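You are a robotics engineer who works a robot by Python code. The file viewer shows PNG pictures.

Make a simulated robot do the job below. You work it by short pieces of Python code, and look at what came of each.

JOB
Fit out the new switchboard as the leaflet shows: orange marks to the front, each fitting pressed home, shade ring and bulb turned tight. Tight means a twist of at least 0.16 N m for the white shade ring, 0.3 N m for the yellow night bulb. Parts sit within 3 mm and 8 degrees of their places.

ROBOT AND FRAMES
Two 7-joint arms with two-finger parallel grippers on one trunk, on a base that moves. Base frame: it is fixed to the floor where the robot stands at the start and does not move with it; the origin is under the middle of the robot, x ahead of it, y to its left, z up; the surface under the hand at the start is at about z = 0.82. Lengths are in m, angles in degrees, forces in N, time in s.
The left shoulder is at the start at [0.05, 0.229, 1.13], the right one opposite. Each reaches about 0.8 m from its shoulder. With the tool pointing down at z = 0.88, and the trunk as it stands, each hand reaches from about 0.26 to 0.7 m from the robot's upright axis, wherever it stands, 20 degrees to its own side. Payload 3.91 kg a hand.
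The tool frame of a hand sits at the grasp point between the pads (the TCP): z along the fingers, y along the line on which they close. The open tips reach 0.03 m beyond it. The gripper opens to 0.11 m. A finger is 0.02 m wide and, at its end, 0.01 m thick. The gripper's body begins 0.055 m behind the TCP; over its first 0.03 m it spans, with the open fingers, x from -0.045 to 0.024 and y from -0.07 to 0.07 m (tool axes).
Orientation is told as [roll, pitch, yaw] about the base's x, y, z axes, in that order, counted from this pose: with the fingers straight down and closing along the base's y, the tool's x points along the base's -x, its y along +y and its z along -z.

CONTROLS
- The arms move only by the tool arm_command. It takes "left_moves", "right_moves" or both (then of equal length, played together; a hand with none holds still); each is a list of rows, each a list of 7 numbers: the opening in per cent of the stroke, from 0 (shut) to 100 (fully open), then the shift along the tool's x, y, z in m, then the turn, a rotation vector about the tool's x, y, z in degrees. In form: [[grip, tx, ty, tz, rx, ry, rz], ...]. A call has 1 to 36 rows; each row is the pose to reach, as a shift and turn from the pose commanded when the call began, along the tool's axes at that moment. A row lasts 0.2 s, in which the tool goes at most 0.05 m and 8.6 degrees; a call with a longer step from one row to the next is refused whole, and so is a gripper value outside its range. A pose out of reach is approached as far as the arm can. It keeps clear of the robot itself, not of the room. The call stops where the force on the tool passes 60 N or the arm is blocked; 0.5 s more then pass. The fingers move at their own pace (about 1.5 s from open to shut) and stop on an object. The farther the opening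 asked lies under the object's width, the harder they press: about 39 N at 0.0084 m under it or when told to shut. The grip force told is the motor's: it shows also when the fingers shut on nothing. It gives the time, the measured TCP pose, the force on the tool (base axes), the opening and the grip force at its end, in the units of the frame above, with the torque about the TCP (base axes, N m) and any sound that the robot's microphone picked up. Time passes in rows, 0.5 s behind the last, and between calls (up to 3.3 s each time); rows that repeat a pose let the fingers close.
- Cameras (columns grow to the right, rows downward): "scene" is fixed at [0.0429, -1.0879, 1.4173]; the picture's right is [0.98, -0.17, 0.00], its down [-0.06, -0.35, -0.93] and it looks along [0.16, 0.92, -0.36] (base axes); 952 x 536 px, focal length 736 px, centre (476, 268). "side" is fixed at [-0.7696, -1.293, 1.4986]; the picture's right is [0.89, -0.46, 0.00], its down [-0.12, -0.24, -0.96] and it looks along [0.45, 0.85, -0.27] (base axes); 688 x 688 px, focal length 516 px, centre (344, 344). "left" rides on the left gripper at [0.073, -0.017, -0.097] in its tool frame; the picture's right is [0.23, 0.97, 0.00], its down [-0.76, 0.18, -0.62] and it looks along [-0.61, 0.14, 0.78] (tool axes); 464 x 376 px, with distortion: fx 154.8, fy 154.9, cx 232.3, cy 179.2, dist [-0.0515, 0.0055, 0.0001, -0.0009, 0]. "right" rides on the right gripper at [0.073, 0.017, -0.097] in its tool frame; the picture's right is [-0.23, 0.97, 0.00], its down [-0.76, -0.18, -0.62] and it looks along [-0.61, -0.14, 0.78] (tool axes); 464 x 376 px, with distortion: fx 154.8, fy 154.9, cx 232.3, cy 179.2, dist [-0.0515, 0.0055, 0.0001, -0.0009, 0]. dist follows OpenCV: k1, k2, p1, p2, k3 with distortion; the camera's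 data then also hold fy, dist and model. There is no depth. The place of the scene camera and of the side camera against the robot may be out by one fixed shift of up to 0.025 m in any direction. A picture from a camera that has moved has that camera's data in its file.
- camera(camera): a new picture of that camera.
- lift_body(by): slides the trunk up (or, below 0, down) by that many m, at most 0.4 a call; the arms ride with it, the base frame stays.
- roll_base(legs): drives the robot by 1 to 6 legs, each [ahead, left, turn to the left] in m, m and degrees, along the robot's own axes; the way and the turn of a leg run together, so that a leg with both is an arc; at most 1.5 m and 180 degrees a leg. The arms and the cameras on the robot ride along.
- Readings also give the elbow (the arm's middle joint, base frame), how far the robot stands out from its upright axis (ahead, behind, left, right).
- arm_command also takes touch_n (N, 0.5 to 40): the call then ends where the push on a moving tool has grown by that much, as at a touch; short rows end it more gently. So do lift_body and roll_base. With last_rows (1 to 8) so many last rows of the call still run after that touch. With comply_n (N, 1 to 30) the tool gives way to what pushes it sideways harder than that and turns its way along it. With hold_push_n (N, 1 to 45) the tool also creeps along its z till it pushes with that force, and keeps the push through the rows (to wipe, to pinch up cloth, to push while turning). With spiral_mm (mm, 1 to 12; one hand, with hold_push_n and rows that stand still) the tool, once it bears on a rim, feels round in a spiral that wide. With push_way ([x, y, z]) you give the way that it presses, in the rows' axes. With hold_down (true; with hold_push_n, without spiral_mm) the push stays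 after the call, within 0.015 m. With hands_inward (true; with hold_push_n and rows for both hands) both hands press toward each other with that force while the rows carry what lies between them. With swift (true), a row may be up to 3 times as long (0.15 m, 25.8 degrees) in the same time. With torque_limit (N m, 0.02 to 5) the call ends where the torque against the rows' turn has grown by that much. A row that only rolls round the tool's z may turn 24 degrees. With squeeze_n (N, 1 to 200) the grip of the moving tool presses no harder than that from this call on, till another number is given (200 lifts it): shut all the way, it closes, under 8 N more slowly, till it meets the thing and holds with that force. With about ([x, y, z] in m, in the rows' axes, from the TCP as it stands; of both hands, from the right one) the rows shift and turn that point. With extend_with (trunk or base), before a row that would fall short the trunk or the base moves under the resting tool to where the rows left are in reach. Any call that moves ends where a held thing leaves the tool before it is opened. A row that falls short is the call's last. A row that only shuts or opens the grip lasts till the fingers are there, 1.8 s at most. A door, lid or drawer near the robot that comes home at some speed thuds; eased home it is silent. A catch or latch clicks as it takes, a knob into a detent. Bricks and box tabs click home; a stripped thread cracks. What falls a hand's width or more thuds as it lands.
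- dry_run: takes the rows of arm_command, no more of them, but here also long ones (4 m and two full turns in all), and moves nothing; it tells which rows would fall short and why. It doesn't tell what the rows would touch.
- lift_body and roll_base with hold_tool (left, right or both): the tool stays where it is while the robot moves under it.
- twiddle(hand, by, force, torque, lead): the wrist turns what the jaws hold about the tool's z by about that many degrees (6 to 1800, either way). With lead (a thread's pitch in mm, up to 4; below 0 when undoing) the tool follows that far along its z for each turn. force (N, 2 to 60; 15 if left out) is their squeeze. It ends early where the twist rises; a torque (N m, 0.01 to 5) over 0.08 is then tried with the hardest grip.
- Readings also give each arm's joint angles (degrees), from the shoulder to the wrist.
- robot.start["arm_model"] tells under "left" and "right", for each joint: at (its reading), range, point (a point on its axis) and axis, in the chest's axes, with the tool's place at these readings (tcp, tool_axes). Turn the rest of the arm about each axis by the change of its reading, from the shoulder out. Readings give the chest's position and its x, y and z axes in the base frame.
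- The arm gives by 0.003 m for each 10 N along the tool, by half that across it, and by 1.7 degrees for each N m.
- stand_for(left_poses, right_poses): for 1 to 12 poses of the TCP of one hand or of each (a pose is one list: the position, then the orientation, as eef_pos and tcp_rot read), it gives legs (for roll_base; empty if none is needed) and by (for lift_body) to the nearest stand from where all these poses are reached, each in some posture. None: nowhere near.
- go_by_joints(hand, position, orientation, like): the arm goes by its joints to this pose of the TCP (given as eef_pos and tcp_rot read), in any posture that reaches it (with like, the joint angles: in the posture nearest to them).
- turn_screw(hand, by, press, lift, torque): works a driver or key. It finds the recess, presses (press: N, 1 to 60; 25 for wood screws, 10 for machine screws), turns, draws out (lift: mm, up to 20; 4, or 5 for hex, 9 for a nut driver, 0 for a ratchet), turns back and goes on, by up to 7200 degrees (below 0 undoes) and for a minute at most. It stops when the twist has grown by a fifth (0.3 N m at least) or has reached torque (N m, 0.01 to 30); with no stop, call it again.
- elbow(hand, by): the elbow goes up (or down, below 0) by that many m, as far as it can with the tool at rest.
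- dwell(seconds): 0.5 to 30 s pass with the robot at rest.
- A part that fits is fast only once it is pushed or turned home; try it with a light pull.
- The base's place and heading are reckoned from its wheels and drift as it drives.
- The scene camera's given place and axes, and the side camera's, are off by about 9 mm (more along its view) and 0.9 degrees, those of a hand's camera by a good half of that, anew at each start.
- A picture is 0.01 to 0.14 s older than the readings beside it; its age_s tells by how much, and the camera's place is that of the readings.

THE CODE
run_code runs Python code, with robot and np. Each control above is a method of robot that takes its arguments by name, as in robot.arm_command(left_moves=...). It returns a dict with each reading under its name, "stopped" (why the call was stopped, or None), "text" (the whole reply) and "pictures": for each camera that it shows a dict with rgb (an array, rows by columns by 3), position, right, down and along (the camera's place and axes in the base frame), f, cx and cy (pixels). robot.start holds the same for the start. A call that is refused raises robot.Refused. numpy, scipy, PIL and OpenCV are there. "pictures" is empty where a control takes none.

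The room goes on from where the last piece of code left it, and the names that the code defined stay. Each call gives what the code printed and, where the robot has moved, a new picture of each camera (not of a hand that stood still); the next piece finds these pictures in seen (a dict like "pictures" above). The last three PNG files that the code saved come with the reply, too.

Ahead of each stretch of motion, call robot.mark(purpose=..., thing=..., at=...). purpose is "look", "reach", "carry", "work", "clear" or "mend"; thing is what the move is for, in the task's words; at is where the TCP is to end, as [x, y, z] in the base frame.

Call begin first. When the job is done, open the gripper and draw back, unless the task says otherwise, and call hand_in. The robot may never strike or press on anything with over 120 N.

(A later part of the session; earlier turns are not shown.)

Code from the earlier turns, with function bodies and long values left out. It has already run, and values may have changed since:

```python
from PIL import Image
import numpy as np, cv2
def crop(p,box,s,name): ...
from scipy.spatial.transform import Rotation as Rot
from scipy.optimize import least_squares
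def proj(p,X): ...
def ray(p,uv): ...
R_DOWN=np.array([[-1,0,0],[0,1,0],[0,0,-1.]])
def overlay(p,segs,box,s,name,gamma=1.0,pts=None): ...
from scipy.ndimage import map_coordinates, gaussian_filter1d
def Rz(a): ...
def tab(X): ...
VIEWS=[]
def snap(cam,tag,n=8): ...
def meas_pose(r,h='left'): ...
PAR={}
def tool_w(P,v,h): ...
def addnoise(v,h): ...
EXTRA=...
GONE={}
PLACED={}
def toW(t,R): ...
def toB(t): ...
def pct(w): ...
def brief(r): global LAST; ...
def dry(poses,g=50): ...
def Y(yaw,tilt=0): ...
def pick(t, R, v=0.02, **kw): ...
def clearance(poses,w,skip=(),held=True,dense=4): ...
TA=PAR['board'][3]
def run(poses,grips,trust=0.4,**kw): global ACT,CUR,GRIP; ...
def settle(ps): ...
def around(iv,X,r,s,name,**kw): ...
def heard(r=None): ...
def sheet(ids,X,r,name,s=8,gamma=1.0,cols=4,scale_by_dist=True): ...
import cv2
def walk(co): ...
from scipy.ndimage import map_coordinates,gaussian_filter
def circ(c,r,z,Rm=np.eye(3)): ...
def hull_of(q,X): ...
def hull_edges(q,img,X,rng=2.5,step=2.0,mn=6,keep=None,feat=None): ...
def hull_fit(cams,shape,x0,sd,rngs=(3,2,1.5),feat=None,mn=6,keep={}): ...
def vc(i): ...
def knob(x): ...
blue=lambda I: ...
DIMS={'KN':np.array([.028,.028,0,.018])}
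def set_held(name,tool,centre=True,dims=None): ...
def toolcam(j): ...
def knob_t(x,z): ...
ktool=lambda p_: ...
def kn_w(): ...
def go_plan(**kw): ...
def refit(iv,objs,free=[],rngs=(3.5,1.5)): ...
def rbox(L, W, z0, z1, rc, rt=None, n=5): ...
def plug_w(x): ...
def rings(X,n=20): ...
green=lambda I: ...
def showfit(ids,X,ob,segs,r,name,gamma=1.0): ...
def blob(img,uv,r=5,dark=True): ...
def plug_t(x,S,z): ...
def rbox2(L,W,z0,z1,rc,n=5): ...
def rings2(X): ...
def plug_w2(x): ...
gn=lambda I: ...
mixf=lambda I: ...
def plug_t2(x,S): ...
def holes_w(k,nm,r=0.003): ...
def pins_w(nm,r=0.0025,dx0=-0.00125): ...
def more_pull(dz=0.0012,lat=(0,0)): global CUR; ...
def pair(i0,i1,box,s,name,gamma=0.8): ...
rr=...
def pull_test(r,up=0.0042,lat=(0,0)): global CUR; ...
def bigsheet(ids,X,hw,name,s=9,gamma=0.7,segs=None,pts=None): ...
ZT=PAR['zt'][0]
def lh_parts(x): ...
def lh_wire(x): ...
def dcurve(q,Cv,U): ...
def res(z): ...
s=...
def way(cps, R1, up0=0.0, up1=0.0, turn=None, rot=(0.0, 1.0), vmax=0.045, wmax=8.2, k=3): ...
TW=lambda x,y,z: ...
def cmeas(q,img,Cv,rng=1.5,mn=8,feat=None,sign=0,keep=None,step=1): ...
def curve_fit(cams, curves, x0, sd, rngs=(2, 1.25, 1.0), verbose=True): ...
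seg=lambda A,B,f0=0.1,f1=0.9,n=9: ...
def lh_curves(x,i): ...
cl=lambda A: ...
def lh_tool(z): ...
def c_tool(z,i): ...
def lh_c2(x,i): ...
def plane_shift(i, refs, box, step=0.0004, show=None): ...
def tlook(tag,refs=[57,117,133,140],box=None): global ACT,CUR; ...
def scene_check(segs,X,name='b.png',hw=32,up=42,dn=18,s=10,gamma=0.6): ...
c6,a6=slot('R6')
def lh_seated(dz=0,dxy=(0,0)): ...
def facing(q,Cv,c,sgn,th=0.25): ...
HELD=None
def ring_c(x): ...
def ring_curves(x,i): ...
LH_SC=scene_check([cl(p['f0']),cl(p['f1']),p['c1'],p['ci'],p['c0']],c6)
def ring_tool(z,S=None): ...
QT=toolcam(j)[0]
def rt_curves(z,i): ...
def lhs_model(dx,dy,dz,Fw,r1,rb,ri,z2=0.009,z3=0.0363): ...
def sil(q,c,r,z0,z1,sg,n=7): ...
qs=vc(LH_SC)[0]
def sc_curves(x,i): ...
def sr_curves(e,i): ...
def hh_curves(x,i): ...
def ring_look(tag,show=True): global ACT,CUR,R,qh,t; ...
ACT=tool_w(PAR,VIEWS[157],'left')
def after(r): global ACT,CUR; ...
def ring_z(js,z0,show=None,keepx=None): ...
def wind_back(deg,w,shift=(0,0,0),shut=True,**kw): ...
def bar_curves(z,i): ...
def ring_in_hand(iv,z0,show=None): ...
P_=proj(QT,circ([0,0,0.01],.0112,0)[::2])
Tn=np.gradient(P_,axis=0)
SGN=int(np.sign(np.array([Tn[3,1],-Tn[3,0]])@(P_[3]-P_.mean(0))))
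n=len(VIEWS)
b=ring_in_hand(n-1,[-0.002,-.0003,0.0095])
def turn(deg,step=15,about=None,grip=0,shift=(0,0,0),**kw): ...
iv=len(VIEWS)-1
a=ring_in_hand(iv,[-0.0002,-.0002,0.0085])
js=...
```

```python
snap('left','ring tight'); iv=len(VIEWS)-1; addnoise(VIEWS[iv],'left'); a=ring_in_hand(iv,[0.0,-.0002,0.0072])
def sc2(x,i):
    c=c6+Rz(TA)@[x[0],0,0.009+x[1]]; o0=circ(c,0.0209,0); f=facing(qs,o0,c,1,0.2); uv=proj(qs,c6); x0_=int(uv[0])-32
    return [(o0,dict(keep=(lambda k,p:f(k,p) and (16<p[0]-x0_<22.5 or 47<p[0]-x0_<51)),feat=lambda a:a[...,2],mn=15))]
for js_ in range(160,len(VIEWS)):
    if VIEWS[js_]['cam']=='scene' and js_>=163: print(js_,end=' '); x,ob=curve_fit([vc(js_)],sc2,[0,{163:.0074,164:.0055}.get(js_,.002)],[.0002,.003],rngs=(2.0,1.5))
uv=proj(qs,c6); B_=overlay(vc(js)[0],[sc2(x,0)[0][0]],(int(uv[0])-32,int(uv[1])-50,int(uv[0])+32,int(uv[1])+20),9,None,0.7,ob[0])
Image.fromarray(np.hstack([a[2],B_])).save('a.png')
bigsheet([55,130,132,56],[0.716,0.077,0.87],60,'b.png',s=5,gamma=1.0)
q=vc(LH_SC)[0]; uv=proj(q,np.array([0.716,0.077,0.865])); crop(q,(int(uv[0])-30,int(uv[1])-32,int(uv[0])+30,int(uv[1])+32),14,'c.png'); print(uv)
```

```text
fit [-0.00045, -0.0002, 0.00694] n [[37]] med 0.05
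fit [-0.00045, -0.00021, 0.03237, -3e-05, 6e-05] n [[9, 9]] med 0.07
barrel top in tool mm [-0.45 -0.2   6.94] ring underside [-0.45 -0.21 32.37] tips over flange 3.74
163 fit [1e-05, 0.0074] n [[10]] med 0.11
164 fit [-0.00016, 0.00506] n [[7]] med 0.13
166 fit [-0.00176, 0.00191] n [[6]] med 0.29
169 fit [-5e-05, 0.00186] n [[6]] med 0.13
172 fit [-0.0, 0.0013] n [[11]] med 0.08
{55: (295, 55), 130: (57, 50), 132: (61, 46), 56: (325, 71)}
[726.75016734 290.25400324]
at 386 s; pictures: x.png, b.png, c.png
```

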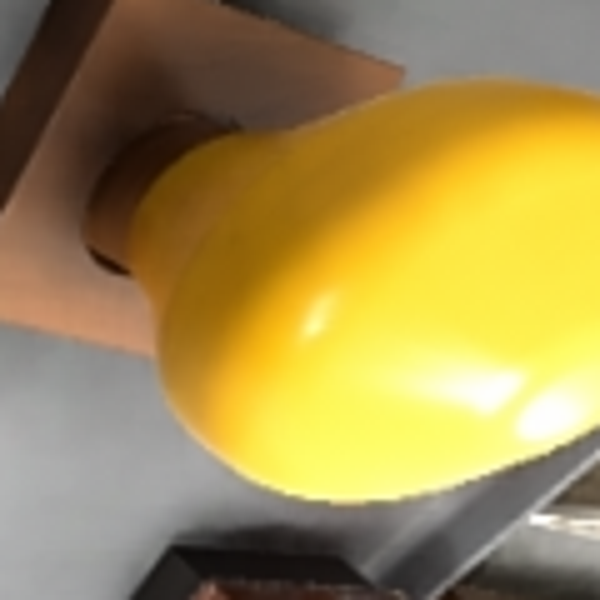

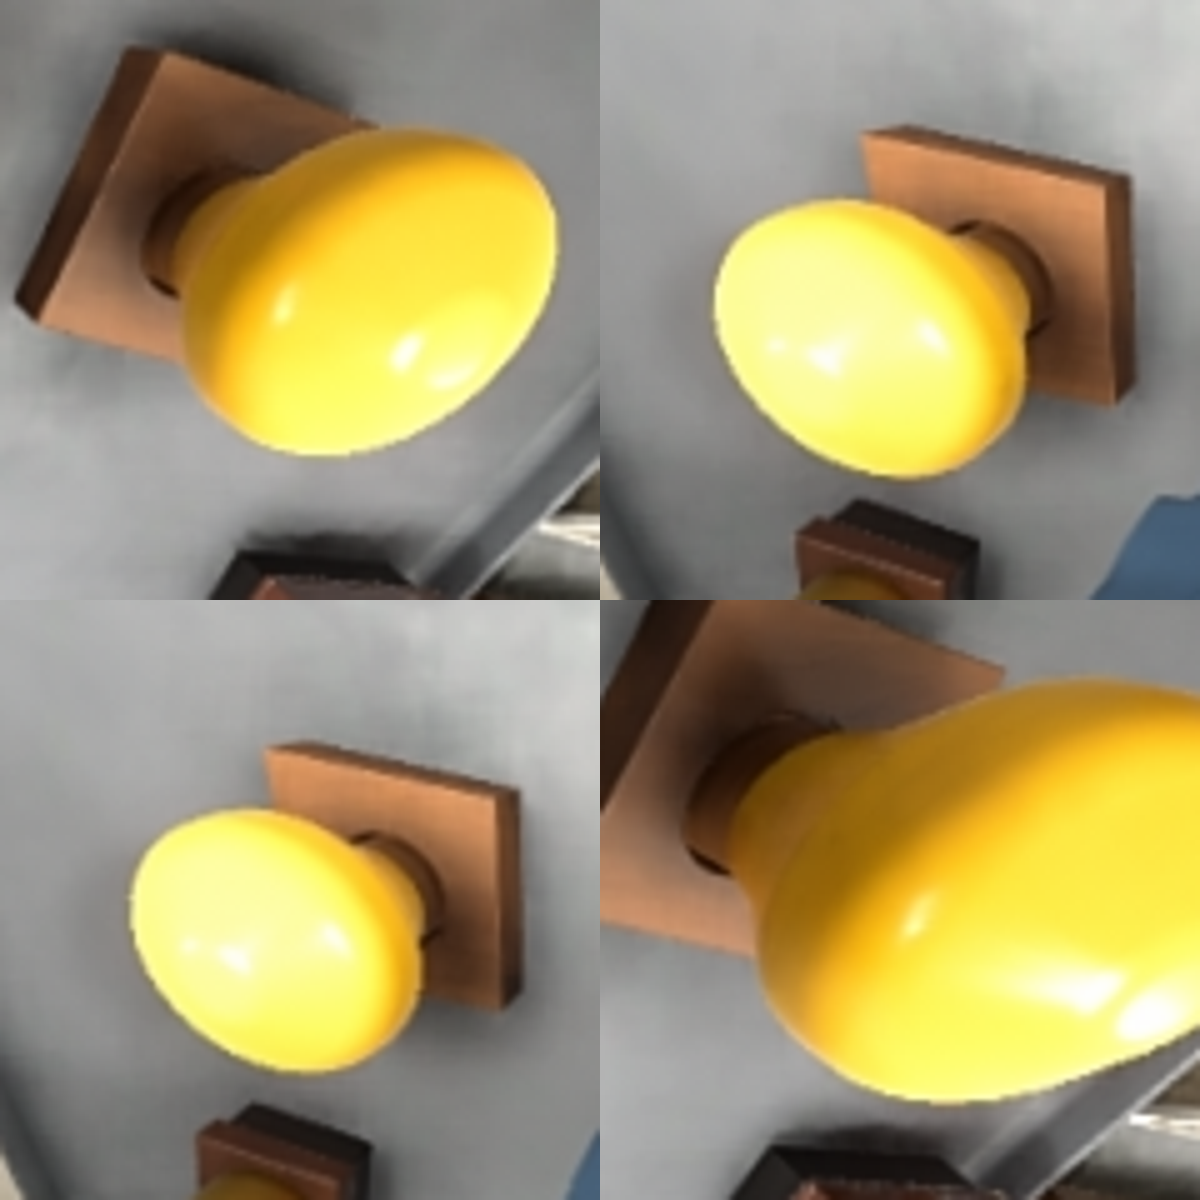

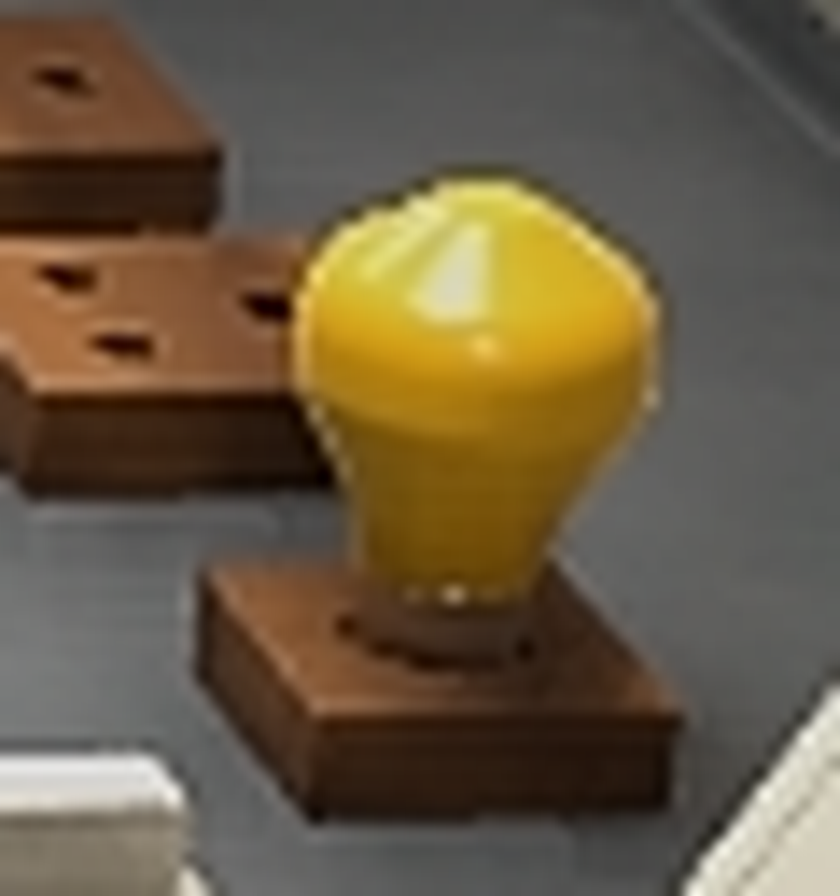

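```python
from scipy.interpolate import PchipInterpolator
def ycontour(img,uv0,thr=None,step=3):
    f=img.astype(float); yel=(np.minimum(f[...,0],f[...,1]*1.35)-f[...,2])/(f[...,0]+25); g=f[...,1]/(f[...,0]+1)
    m=((yel>0.40)&(g>0.62))|((f[...,0]>235)&(f[...,1]>225)&(f[...,0]-f[...,2]>45))
    from scipy.ndimage import label,binary_fill_holes,binary_opening
    m=binary_opening(binary_fill_holes(m),iterations=1); L,n=label(m); ys,xs=np.nonzero(m); k=np.argmin(np.hypot(xs-uv0[0],ys-uv0[1])); m=L==L[ys[k],xs[k]]
    cs,_=cv2.findContours(m.astype(np.uint8),cv2.RETR_EXTERNAL,cv2.CHAIN_APPROX_NONE); Cn=max(cs,key=len)[:,0].astype(float)
    Cn=gaussian_filter1d(Cn,2.0,axis=0,mode='wrap'); Tn=np.roll(Cn,-1,0)-np.roll(Cn,1,0); Tn/=np.linalg.norm(Tn,axis=1)[:,None]; N_=np.c_[Tn[:,1],-Tn[:,0]]
    out=[]; ts=np.arange(-3,3.01,.25)
    for p_,n_ in zip(Cn[::step],N_[::step]):
        if not(4<p_[0]<f.shape[1]-5 and 4<p_[1]<f.shape[0]-5): continue
        S_=p_+ts[:,None]*n_; prof=np.stack([map_coordinates(f[...,c],[S_[:,1],S_[:,0]],order=1) for c in range(3)],1)
        gg=np.linalg.norm(prof[4:]-prof[:-4],axis=1); tt=ts[2:-2]; k=np.argmax(gg)
        if gg[k]<20 or k<2 or k>len(gg)-3: continue
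        lo,hi=max(k-4,0),min(k+5,len(gg)); w=np.maximum(gg[lo:hi]-0.5*gg[k],0); out.append(p_+n_*(w@tt[lo:hi])/w.sum())
    return np.array(out)
ZK=np.array([.020,.027,.034,.041,.047,.052,.057,.062,.067,.072,.077])
def bprof(rk,ztop):
    zz=np.linspace(.02,ztop,120); return zz,PchipInterpolator(np.r_[ZK[ZK<ztop-.002],ztop],np.r_[rk[ZK<ztop-.002],0])(zz)
def bdist(q,U,c,Rm,zz,rr):
    o=Rm.T@(q['position']-c); v=ray(q,U)@Rm; tt=(zz[None,:]-o[2])/v[:,2:3]; Px=o[:2]+tt[...,None]*v[:,None,:2]
    d=np.linalg.norm(Px,axis=2)-rr; k=d.argmin(1); return d.min(1)*np.abs(v[:,2]/np.linalg.norm(v,axis=1))**0.5,zz[k]
ids=[55,56,130,131,132,145,146,LH_SC]; XB=np.array([0.716,0.077,0.885])
CN={i:ycontour(vc(i)[1],proj(vc(i)[0],XB),step=2 if i==LH_SC else 4) for i in ids}; print({i:len(c_) for i,c_ in CN.items()})
def res(z):
    rk=z[4:15]*1e-3; zz,rr=bprof(rk,z[15]*1e-3); Rm=Rot.from_rotvec(np.radians([z[2],z[3],0])).as_matrix(); o=[z[2:4]/1.0,z[16:]/0.7,np.diff(z[4:15],2)/6]
    for n_,i in enumerate(ids):
        c=np.array([z[0]+z[16+2*n_],z[1]+z[17+2*n_],ZT*1000])*1e-3; d,zk=bdist(vc(i)[0],CN[i],c,Rm,zz,rr); o.append(d*1000/(0.5 if i==LH_SC else 0.3)*(zk>0.0215))
    return np.concatenate(o)
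s=least_squares(res,np.r_[716,77,0,0,[11,12,13,16,19,22,23,22,17,11,5],80,np.zeros(16)],loss='cauchy'); BUX=s.x; print(np.round(s.x,2),np.median(np.abs(s.fun)))
zz,rr=bprof(BUX[4:15]*1e-3,BUX[15]*1e-3); cB=np.r_[BUX[:2]*1e-3,ZT]
bigsheet([55,130,131,145],[0.716,0.077,0.875],65,'a.png',s=4.5,gamma=1.0,segs=[circ(cB,r__,z__) for z__,r__ in zip(zz[::12],rr[::12])],pts=[CN[i] for i in(55,130,131,145)])
q=vc(LH_SC)[0]; uv=proj(q,XB); overlay(q,[circ(cB,r__,z__) for z__,r__ in zip(zz[::12],rr[::12])],(int(uv[0])-30,int(uv[1])-22,int(uv[0])+30,int(uv[1])+42),12,'b.png',0.8,CN[LH_SC])
```

```text
{55: 48, 56: 59, 130: 58, 131: 94, 132: 56, 145: 36, 146: 46, 155: 37}
Traceback (most recent call last):
  File "code192", line 30, in <module>
    s=least_squares(res,np.r_[716,77,0,0,[11,12,13,16,19,22,23,22,17,11,5],80,np.zeros(16)],loss='cauchy'); BUX=s.x; print(np.round(s.x,2),np.median(np.abs(s.fun)))
  File "code192", line 26, in res
    rk=z[4:15]*1e-3; zz,rr=bprof(rk,z[15]*1e-3); Rm=Rot.from_rotvec(np.radians([z[2],z[3],0])).as_matrix(); o=[z[2:4]/1.0,z[16:]/0.7,np.diff(z[4:15],2)/6]
                           ~~~~~^^^^^^^^^^^^^^^
  File "code192", line 19, in bprof
    zz=np.linspace(.02,ztop,120); return zz,PchipInterpolator(np.r_[ZK[ZK<ztop-.002],ztop],np.r_[rk[ZK<ztop-.002],0])(zz)
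                                            ~~~~~~~~~~~~~~~~~^^^^^^^^^^^^^^^^^^^^^^^^^^^^^^^^^^^^^^^^^^^^^^^^^^^^^^^^
ValueError: `x` must contain at least 2 elements.
at 386 s; pictures: none, as the robot has not moved
```

```python
FK_=np.array([0,.12,.24,.36,.46,.54,.62,.70,.78,.86,.94])
def bprof(rk,ztop):
    zz=np.linspace(.02,ztop,160); return zz,PchipInterpolator(np.r_[.02+FK_*(ztop-.02),ztop],np.r_[rk,0])(zz)
def res(z):
    rk=z[4:15]*1e-3; zz,rr=bprof(rk,z[15]*1e-3); Rm=Rot.from_rotvec(np.radians([z[2],z[3],0])).as_matrix(); o=[z[2:4]/1.0,z[16:]/0.7,np.diff(z[4:15],2)/4]
    for n_,i in enumerate(ids):
        c=np.array([z[0]+z[16+2*n_],z[1]+z[17+2*n_],ZT*1000])*1e-3; d,zk=bdist(vc(i)[0],CN[i],c,Rm,zz,rr); o.append(d*1000/(0.5 if i==LH_SC else 0.3))
    return np.concatenate(o)
x0=np.r_[716,77,0,0,[11,12,13,16,19,22,23,22,17,11,5],78,np.zeros(16)]; lo=np.r_[700,60,-5,-5,np.ones(11),65,-5*np.ones(16)]; hi=np.r_[730,95,5,5,30*np.ones(11),95,5*np.ones(16)]
s=least_squares(res,x0,loss='soft_l1',bounds=(lo,hi)); s=least_squares(res,s.x,loss='cauchy',bounds=(lo,hi)); BUX=s.x; print(np.round(s.x,2),np.median(np.abs(s.fun)))
zz,rr=bprof(BUX[4:15]*1e-3,BUX[15]*1e-3); cB=np.r_[BUX[:2]*1e-3,ZT]; RB_=Rot.from_rotvec(np.radians([BUX[2],BUX[3],0])).as_matrix(); print(np.round(np.c_[zz,rr][::8]*1000,1).tolist())
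sg_=[circ(cB,r__,z__,RB_) for z__,r__ in zip(zz[::16],rr[::16])]
bigsheet([55,130,131,145],[0.716,0.077,0.875],65,'a.png',s=4.5,gamma=1.0,segs=sg_,pts=[CN[i] for i in(55,130,131,145)])
q=vc(LH_SC)[0]; uv=proj(q,XB); overlay(q,sg_,(int(uv[0])-30,int(uv[1])-22,int(uv[0])+30,int(uv[1])+42),12,'b.png',0.8,CN[LH_SC])
```

```text
[ 7.1628e+02  8.3500e+01  5.0000e+00  4.0000e+00  1.0820e+01  8.0500e+00
  1.2220e+01  1.6700e+01  1.9800e+01  2.1740e+01  2.2310e+01  2.1880e+01
  2.0070e+01  1.5440e+01  7.5700e+00  7.9980e+01  6.0000e-02  1.5800e+00
  1.4000e-01  7.8000e-01 -4.9000e-01 -2.3000e-01 -5.9000e-01  1.4300e+00
  2.2000e-01  1.5000e-01  2.3000e-01 -8.2000e-01  1.1800e+00 -1.3800e+00
 -1.7500e+00 -2.3400e+00] 0.5683794529070451
[[20.0, 10.8], [23.0, 8.9], [26.0, 8.1], [29.1, 8.5], [32.1, 10.6], [35.1, 12.6], [38.1, 14.6], [41.1, 16.4], [44.1, 18.1], [47.2, 19.6], [50.2, 21.0], [53.2, 21.9], [56.2, 22.3], [59.2, 22.2], [62.3, 21.8], [65.3, 20.8], [68.3, 19.0], [71.3, 15.8], [74.3, 11.3], [77.3, 5.7]]
{55: (294, 52), 130: (49, 46), 131: (-1, 69), 145: (250, -63)}
at 386 s; pictures: x.png, a.png, b.png
```

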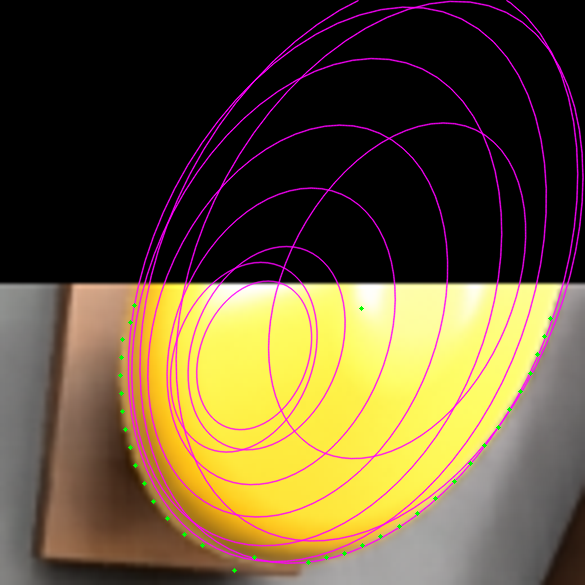

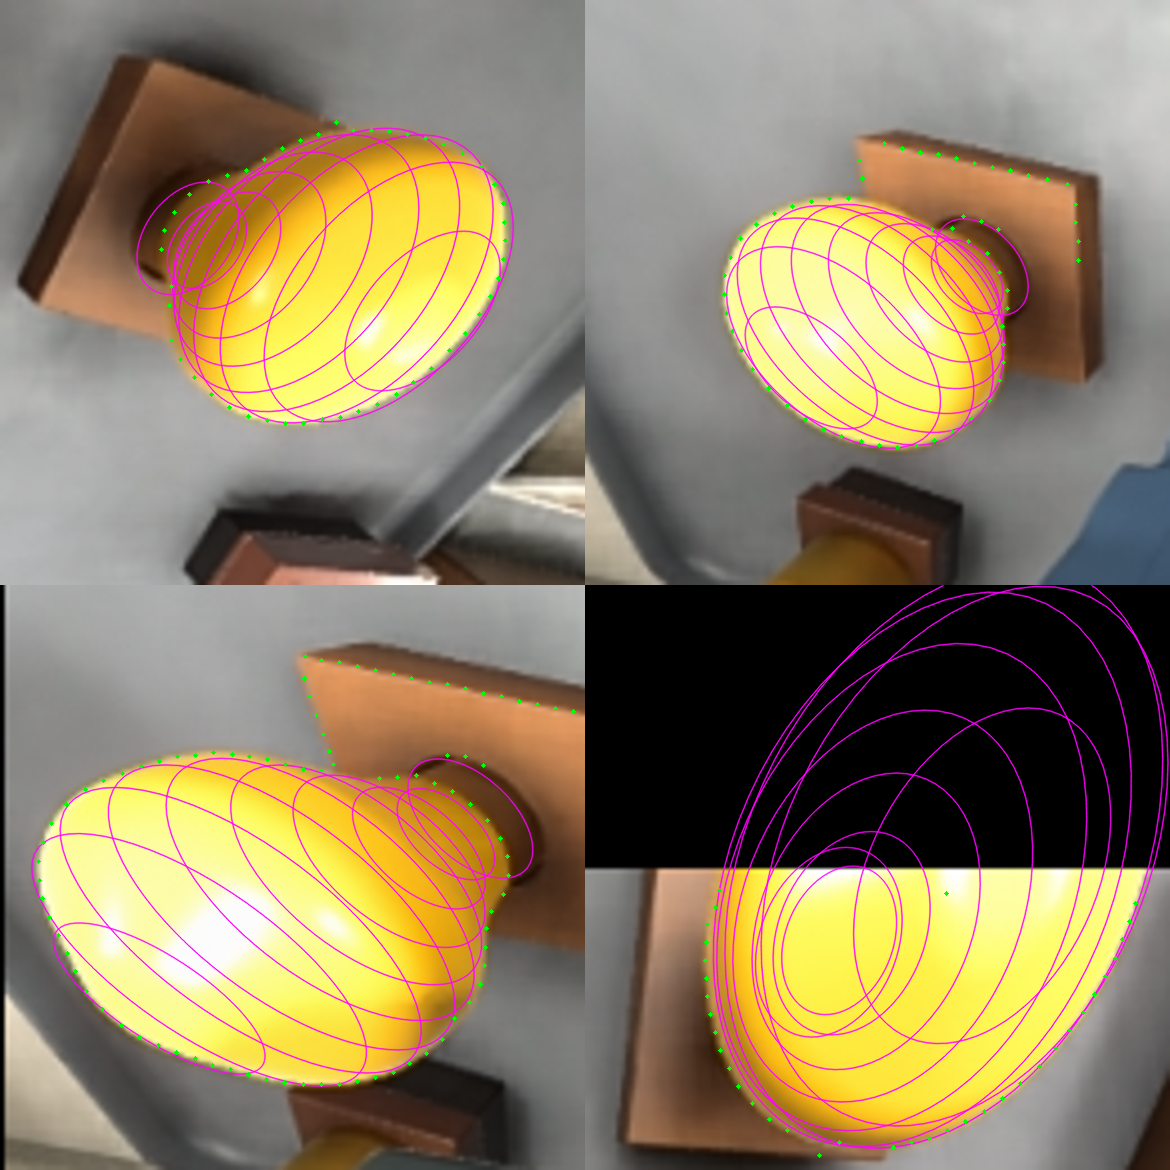

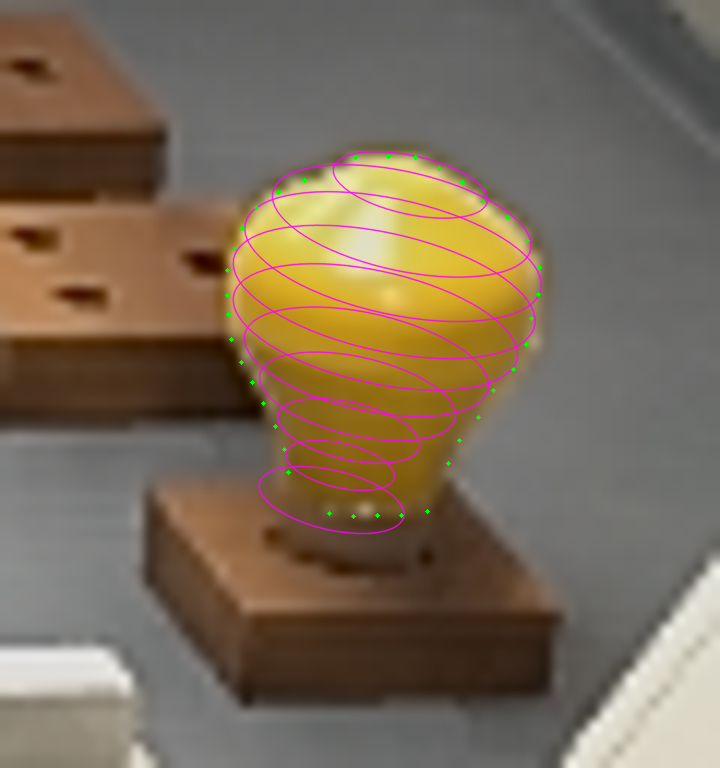

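```python
def ymask(img):
    f=img.astype(float); mx=f.max(2); mn_=f.min(2); hue=60*(f[...,1]-f[...,2])/(f[...,0]-f[...,2]+1e-6)
    return (hue>34)&(hue<75)&(f[...,0]>f[...,2])&((mx-mn_)/(mx+1)>np.where(mx>245,0.22,0.55))&(mx>50)
def ycontour(img,uv0,step=3,rng=2.0):
    from scipy.ndimage import label,binary_fill_holes,binary_opening
    f=img.astype(float); m=binary_opening(binary_fill_holes(ymask(img)),iterations=1); L,n=label(m); ys,xs=np.nonzero(m); k=np.argmin(np.hypot(xs-uv0[0],ys-uv0[1])); m=L==L[ys[k],xs[k]]
    cs,_=cv2.findContours(m.astype(np.uint8),cv2.RETR_EXTERNAL,cv2.CHAIN_APPROX_NONE); Cn=max(cs,key=len)[:,0].astype(float)
    Cn=gaussian_filter1d(Cn,2.0,axis=0,mode='wrap'); Tn=np.roll(Cn,-1,0)-np.roll(Cn,1,0); Tn/=np.linalg.norm(Tn,axis=1)[:,None]; N_=np.c_[Tn[:,1],-Tn[:,0]]
    out=[]; ts=np.arange(-rng-1,rng+1.01,.25)
    for p_,n_ in zip(Cn[::step],N_[::step]):
        if not(4<p_[0]<f.shape[1]-5 and 14<p_[1]<f.shape[0]-5): continue
        S_=p_+ts[:,None]*n_; prof=np.stack([map_coordinates(f[...,c],[S_[:,1],S_[:,0]],order=1) for c in range(3)],1)
        gg=np.linalg.norm(prof[4:]-prof[:-4],axis=1); tt=ts[2:-2]; k=np.argmax(gg)
        if gg[k]<15 or k<2 or k>len(gg)-3: continue
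        lo,hi=max(k-4,0),min(k+5,len(gg)); w=np.maximum(gg[lo:hi]-0.5*gg[k],0); out.append(p_+n_*(w@tt[lo:hi])/w.sum())
    return np.array(out)
def bprof(rk,ztop,zb=0.022):
    zz=np.linspace(zb,ztop,240); return zz,PchipInterpolator(np.r_[zb+FK_*(ztop-zb),ztop],np.r_[rk,0])(zz)
def bdist(q,U,c,Rm,zz,rr):
    o=Rm.T@(q['position']-c); v=ray(q,U)@Rm; tt=(zz[None,:]-o[2])/v[:,2:3]; Px=o[:2]+tt[...,None]*v[:,None,:2]
    rho=np.linalg.norm(Px,axis=2); d=rho-rr; k=d.argmin(1); n_=Px[np.arange(len(k)),k]/rho[np.arange(len(k)),k][:,None]; sl=(n_*v[:,:2]).sum(1)/v[:,2]
    return d.min(1)/np.sqrt(1+sl**2),zz[k]
CN={i:ycontour(vc(i)[1],proj(vc(i)[0],XB),step=2 if i==LH_SC else 4) for i in ids}
def res(z):
    zz,rr=bprof(z[4:15]*1e-3,z[15]*1e-3,z[16]*1e-3); Rm=Rot.from_rotvec(np.radians([z[2],z[3],0])).as_matrix(); o=[z[2:4]/1.0,z[17:]/0.7,np.diff(z[4:15],2)/4]
    for n_,i in enumerate(ids):
        c=np.array([z[0]+z[17+2*n_],z[1]+z[18+2*n_],ZT*1000])*1e-3; d,zk=bdist(vc(i)[0],CN[i],c,Rm,zz,rr); o.append(d*1000/(0.5 if i==LH_SC else 0.3))
    return np.concatenate(o)
x0=np.r_[719.5,78,0,0,[12,13,15,18,21,22,23,22,18,13,7],80,22,np.zeros(16)]; lo=np.r_[700,60,-5,-5,np.ones(11),65,12,-5*np.ones(16)]; hi=np.r_[730,95,5,5,30*np.ones(11),95,30,5*np.ones(16)]
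s=least_squares(res,x0,loss='cauchy',bounds=(lo,hi)); BUX=s.x; print(np.round(s.x,2).tolist(),np.median(np.abs(s.fun)))
zz,rr=bprof(BUX[4:15]*1e-3,BUX[15]*1e-3,BUX[16]*1e-3); cB=np.r_[BUX[:2]*1e-3,ZT]; RB_=Rot.from_rotvec(np.radians([BUX[2],BUX[3],0])).as_matrix(); print(np.round(np.c_[zz,rr][::10]*1000,1).tolist())
sg_=[circ(cB,r__,z__,RB_) for z__,r__ in zip(zz[::24],rr[::24])]
bigsheet([55,130,131,56],[0.716,0.077,0.875],65,'a.png',s=4.5,gamma=1.0,segs=sg_,pts=[CN[i] for i in(55,130,131,56)])
q=vc(LH_SC)[0]; uv=proj(q,XB); overlay(q,sg_,(int(uv[0])-30,int(uv[1])-22,int(uv[0])+30,int(uv[1])+42),12,'b.png',0.8,CN[LH_SC])
```

```text
[720.32, 78.04, 0.05, -0.08, 10.76, 12.89, 15.19, 18.67, 21.41, 22.49, 22.44, 21.82, 19.39, 13.64, 7.64, 78.56, 23.13, -0.37, 0.99, -0.33, -0.39, -0.07, -0.51, 0.38, -0.09, 0.65, -0.01, 0.03, 0.33, 1.09, -0.05, -0.77, -0.22] 0.2851860175968785
[[23.1, 10.8], [25.5, 11.5], [27.8, 12.2], [30.1, 13.0], [32.4, 13.7], [34.7, 14.5], [37.0, 15.5], [39.4, 16.6], [41.7, 17.9], [44.0, 19.2], [46.3, 20.4], [48.6, 21.4], [51.0, 22.2], [53.3, 22.5], [55.6, 22.5], [57.9, 22.4], [60.2, 22.2], [62.6, 21.6], [64.9, 20.5], [67.2, 18.6], [69.5, 15.5], [71.8, 12.3], [74.2, 9.3], [76.5, 5.2]]
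{55: (294, 52), 130: (49, 46), 131: (-1, 69), 56: (326, 69)}
at 386 s; pictures: x.png, a.png, b.png
```

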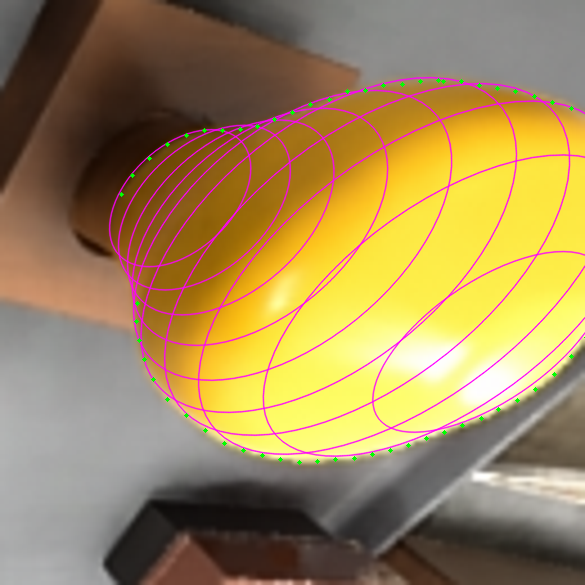

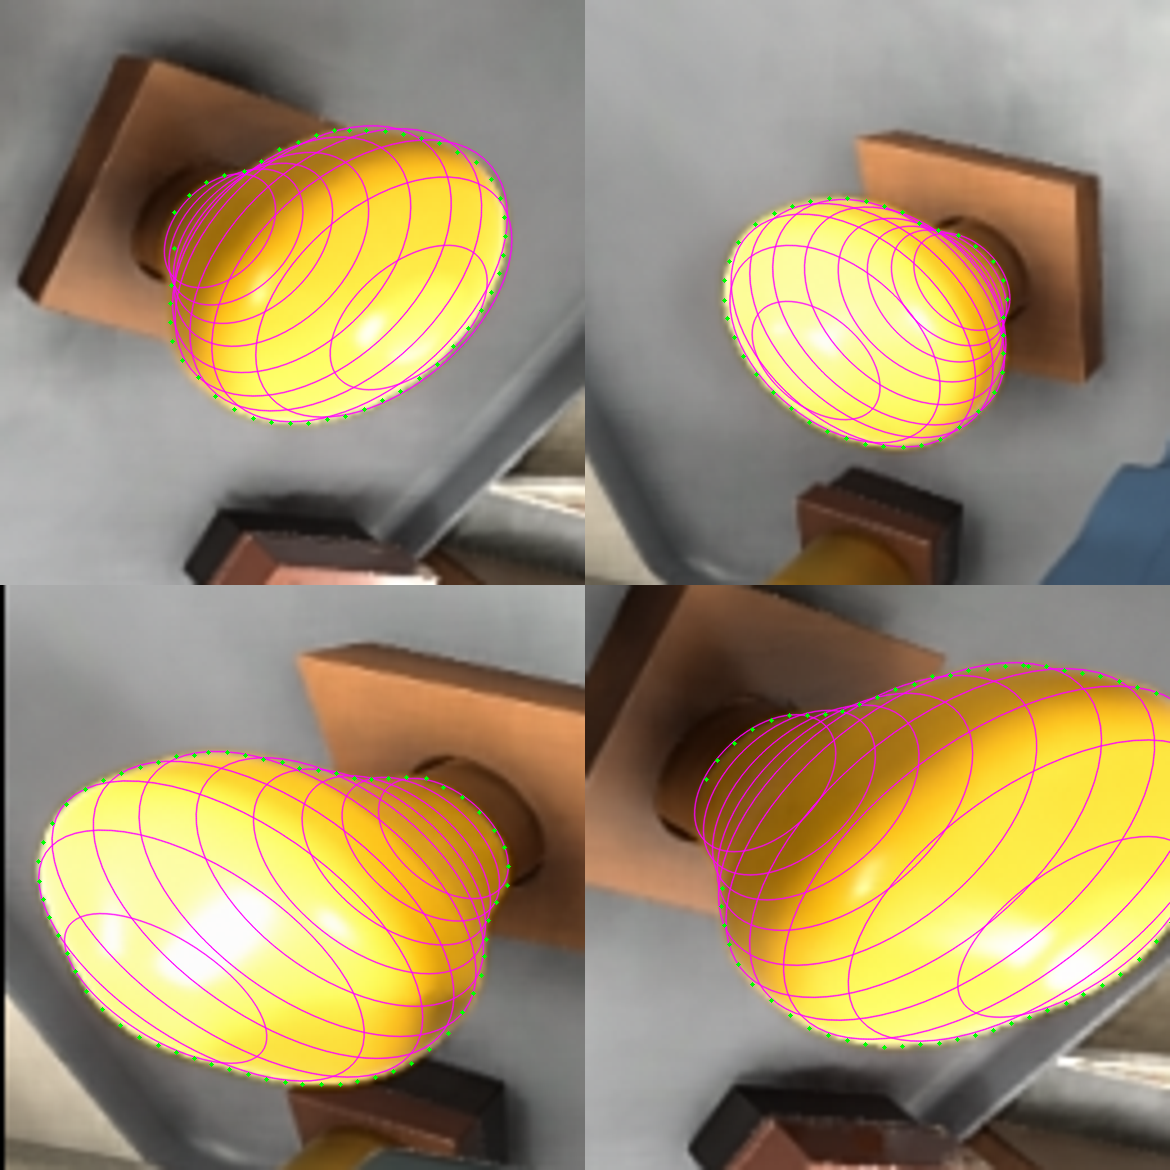

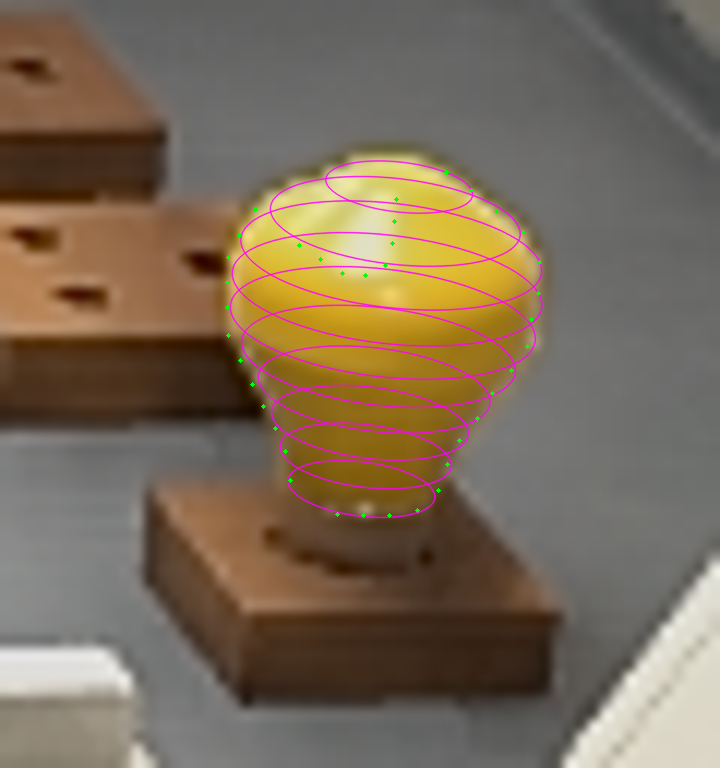

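```python
HELD_RI=HELD; HELD=None; PLACED['R6']=(LAST['t'],.042,.042,.036)
PAR['BU']=np.array([cB[0],cB[1],195.]); EXTRA['BU']=(0.045,0.045,0.079); DIMS['BU']=np.array([0.045,0.045,0.03,0.079])
ACT=toW(*meas_pose(LAST)); CUR=(ACT[0].copy(),ACT[1].copy())
R1=Y(195); tg=np.array([cB[0],cB[1],ZT+0.067]); hov=tg+[0,0,0.032]; t0=tab(CUR[0]); th=tab(hov)
ps=way([TW(t0[0],t0[1]+.003,1.0),TW(.585,-.08,1.01),TW(.63,.13,1.005),TW(th[0]-.005,th[1]-.005,.99),hov],R1,up0=0.062,up1=0.025)
k=np.clip((np.arange(len(ps))-3)/max(len(ps)-8,1),0,1); ws=0.060+(0.070-0.060)*k
cl_=clearance(ps,ws); print(len(ps),cl_); d_=dry(ps+[(tg,R1)]); print(d_); print(np.round([tab(p[0]) for p in ps],3).tolist())
print(clearance(ps,ws,skip=('R5','R6','board','R4')))
```

```text
18 {'R5': (1.7, 0), 'R6': (2.0, 1), 'BU': (12.5, 17), 'board': (16.8, 0), 'R4': (49.6, 4)}
every row is in reach
[[0.577, -0.313, 0.922], [0.577, -0.313, 0.951], [0.578, -0.304, 0.984], [0.579, -0.264, 0.996], [0.581, -0.222, 1.001], [0.584, -0.18, 1.004], [0.587, -0.137, 1.006], [0.591, -0.095, 1.007], [0.596, -0.053, 1.007], [0.603, -0.011, 1.007], [0.612, 0.031, 1.006], [0.624, 0.071, 1.005], [0.641, 0.11, 1.002], [0.665, 0.144, 0.995], [0.691, 0.169, 0.978], [0.702, 0.179, 0.95], [0.702, 0.179, 0.932], [0.702, 0.179, 0.924]]
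{'BU': (12.5, 17), 'wall': (57.7, 16), 'leaflet': (63.2, 14), 'F7': (71.7, 0), 'R1': (72.9, 11)}
at 386 s; pictures: scene, side
```

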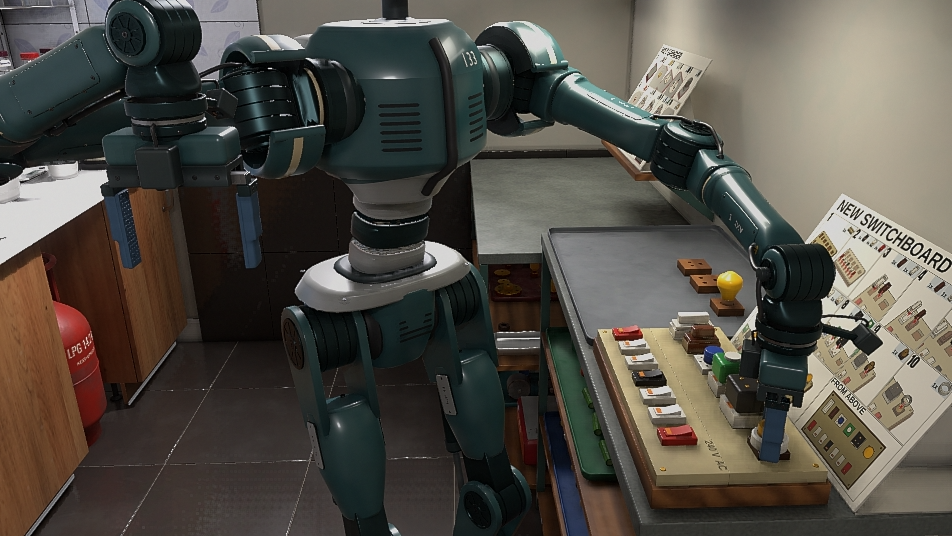

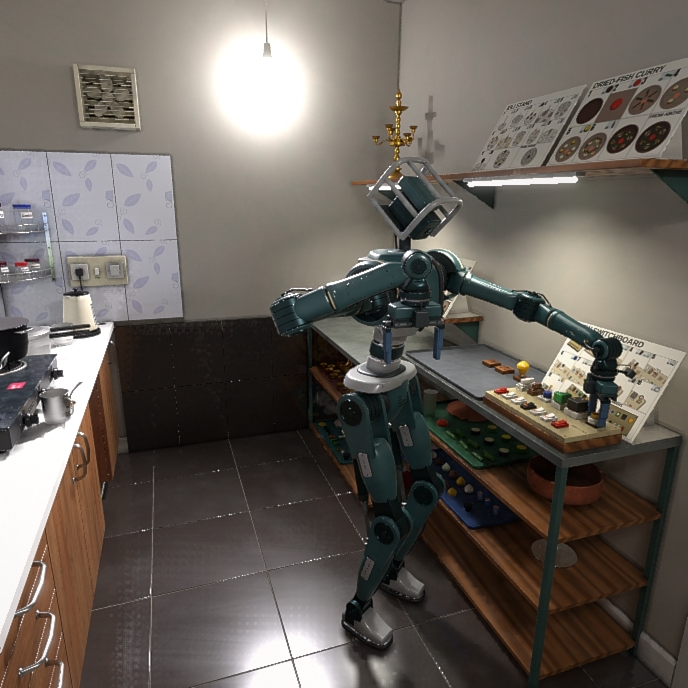

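```python
ws=0.056+(0.070-0.056)*k
robot.mark(purpose='reach',thing='yellow night bulb',at=toB(tg))
r=run(settle(ps),[pct(w) for w in ws]+[pct(0.070)]*2)
snap('left','BU hover'); iv=len(VIEWS)-1; addnoise(VIEWS[iv],'left'); print(iv); BUH=iv
q=vc(iv)[0]; U=ycontour(vc(iv)[1],proj(q,cB+[0,0,.055]),3)
def bfit(q,U,c0,R0,sd,verbose=True):
    f=lambda z:np.r_[bdist(q,U,c0+R0@(z[:3]*sd[:3]),R0@Rot.from_rotvec(np.radians([z[3]*sd[3],z[4]*sd[4],0])).as_matrix(),zz,rr)[0]/0.0002,z]
    sd=np.array(sd,float); s=least_squares(f,np.zeros(5)+1e-3,loss='soft_l1',jac='3-point',diff_step=None); s=least_squares(f,s.x,loss='cauchy',jac='3-point'); z=s.x*sd
    if verbose: print('bulb fit d mm',np.round(z[:3]*1000,2),'deg',np.round(z[3:],2),'n',len(U),'med mm',round(float(np.median(np.abs(s.fun[:-5])))*0.2,3))
    return c0+R0@z[:3],R0@Rot.from_rotvec(np.radians([z[3],z[4],0])).as_matrix()
cH,RH=bfit(q,U,cB,np.eye(3),[.003,.003,.001,.1,.1])
overlay(q,[circ(cH,r__,z__,RH) for z__,r__ in zip(zz[::24],rr[::24])],(180,90,290,210),8,'a.png',1,U)
js=scene_check([],c6,up=45,dn=17); RING_SC=js; print(ring_z(js,0.001))
```

```text
t 390.1 F [0.7, -0.5, 0.3] T [0.04, 0.01, -0.01] w 0.0698 gf 0.2 q [63.4, 99.6, -92.8, 104.6, -93.3, 60.8, 82.4] elb z 1.2594 chest z 1.2462
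   at [0.7195 0.0779 0.9229] rpy [ 0.0000e+00  2.0000e-02 -1.6468e+02] off mm [-0.8 -0.1 -1.1] deg [ 0.   -0.02  0.32]
174
bulb fit d mm [-0.55  0.87 -0.28] deg [-0.    0.01] n 46 med mm 0.173
fit [2e-05, 0.00137] n [[11]] med 0.07
0.0013664029788005366
at 390 s; pictures: scene, left, side, a.png, b.png
```

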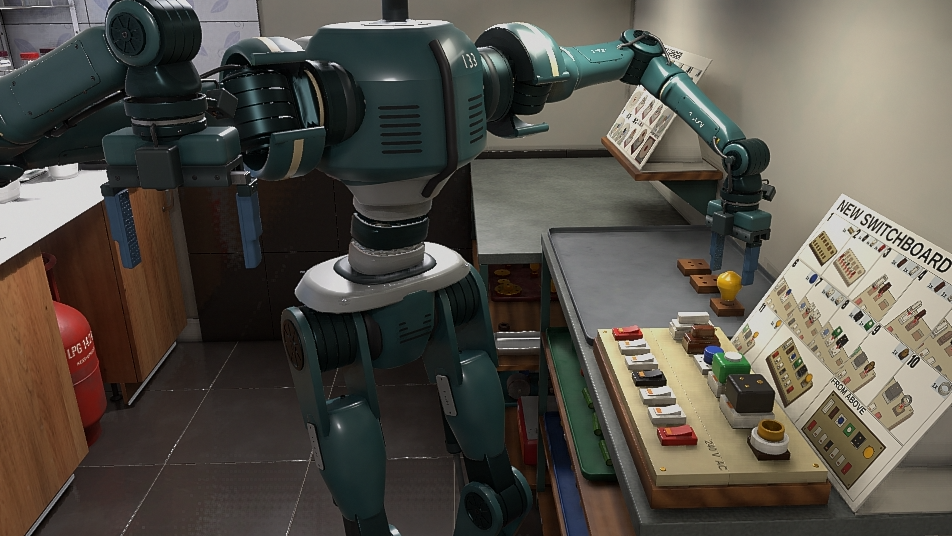

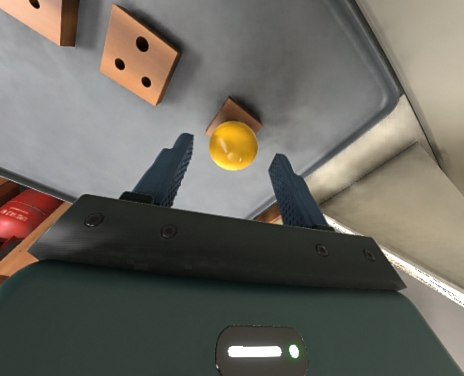

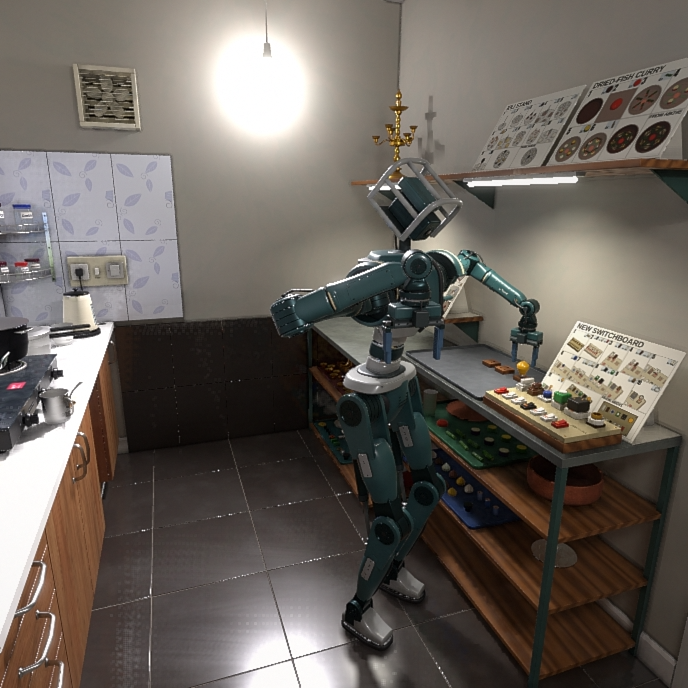

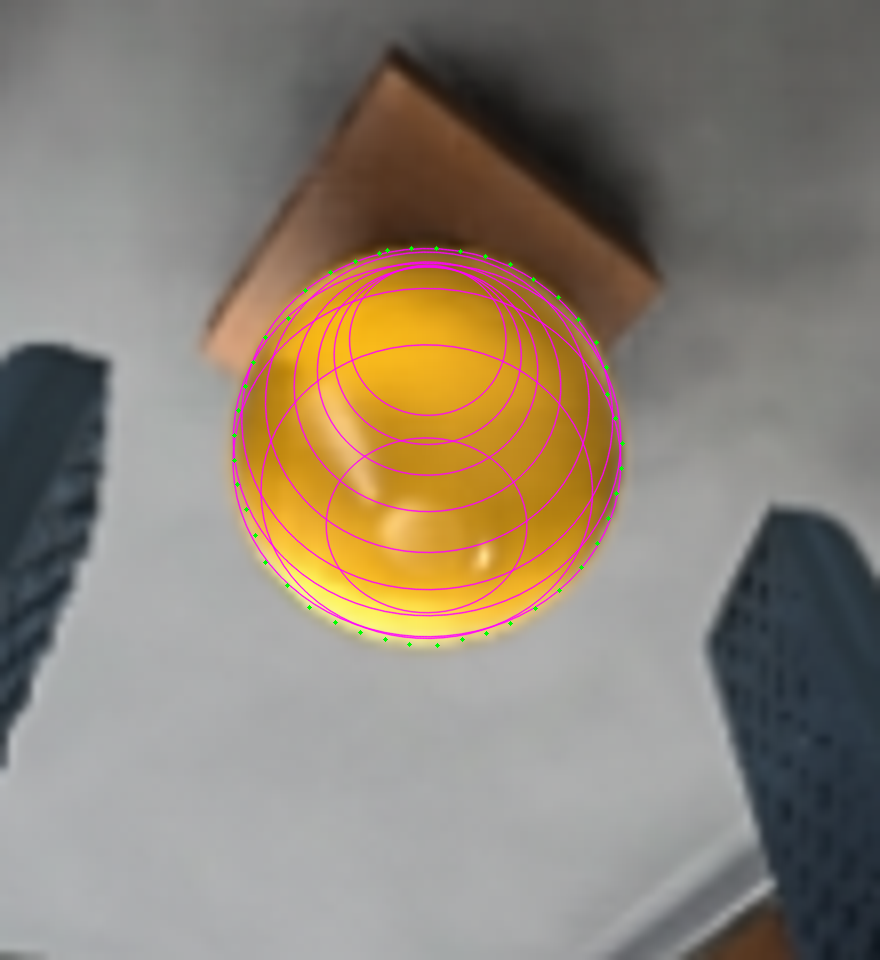

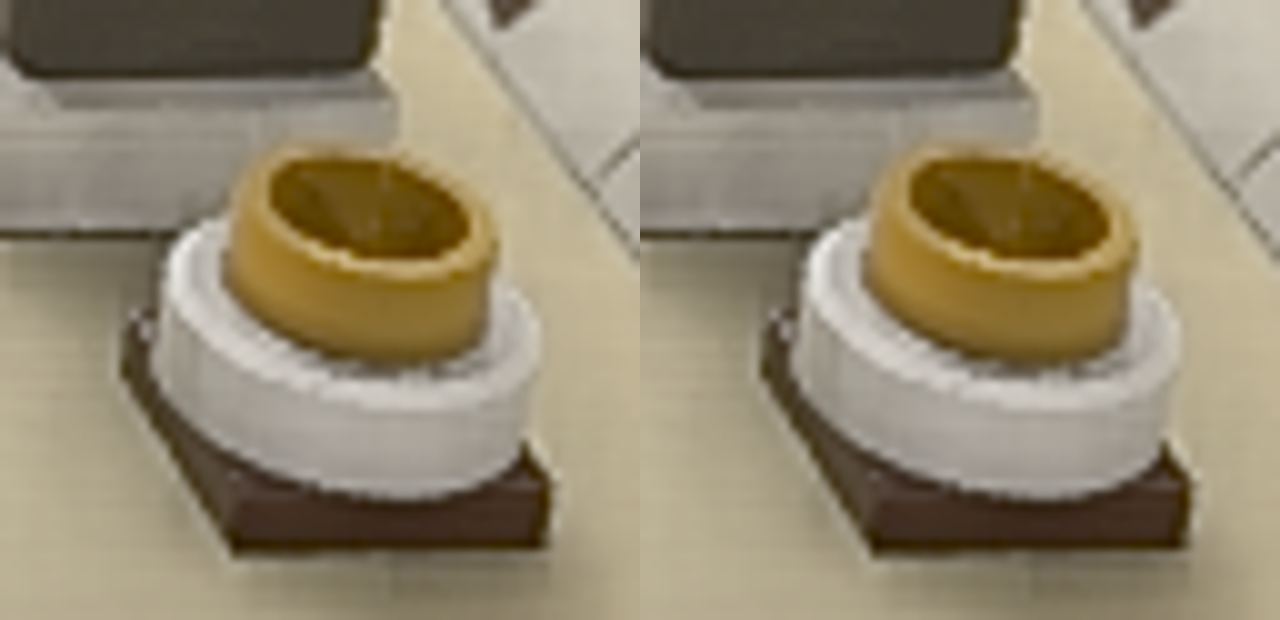

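```python
ACT=tool_w(PAR,VIEWS[BUH],'left'); CUR=(ACT[0].copy(),CUR[1]); R=Y(195)
t=np.array([cH[0],cH[1]-0.0002,ZT+0.0665])
r=pick(t,R,0.02,squeeze_n=16); GONE['BU']=LAST['t']-0.01
snap('left','BU gripped'); j=len(VIEWS)-1; addnoise(VIEWS[j],'left'); print(j); BUG=j
qt,img=toolcam(j); U=ycontour(img,proj(qt,np.array([0,0,.011])),3)
pT,RT=bfit(qt,U,np.array([0,0,ACT[0][2]-ZT]),R_DOWN.T,[.003,.002,.001,.1,.1]); print(pT)
overlay(qt,[circ(pT,r__,z__,RT) for z__,r__ in zip(zz[::24],rr[::24])]+[circ(pT,.0107,z__,RT) for z__ in(.003,.015)],(180,100,290,220),8,'a.png',1,U)
```

```text
t 393.0 F [0.8, -0.1, -0.3] T [0.01, 0.02, 0.0] w 0.0434 gf 13.9 q [60.8, 96.5, -95.4, 101.6, -94.1, 55.6, 82.9] elb z 1.2518 chest z 1.2462 left_mean force: [-0.53, 0.08, 0.03]
   at [0.7198 0.0776 0.8920] rpy [-0.0000e+00 -3.0000e-02 -1.6465e+02] off mm [ 0.1 -1.1  0.5] deg [-0.01  0.03  0.35]
176
bulb fit d mm [ 0.37 -0.02 -0.82] deg [ 0.   -0.02] n 53 med mm 0.198
[-3.71933728e-04 -2.29375459e-05  6.77850385e-02]
at 393 s; pictures: scene, left, side, a.png
```

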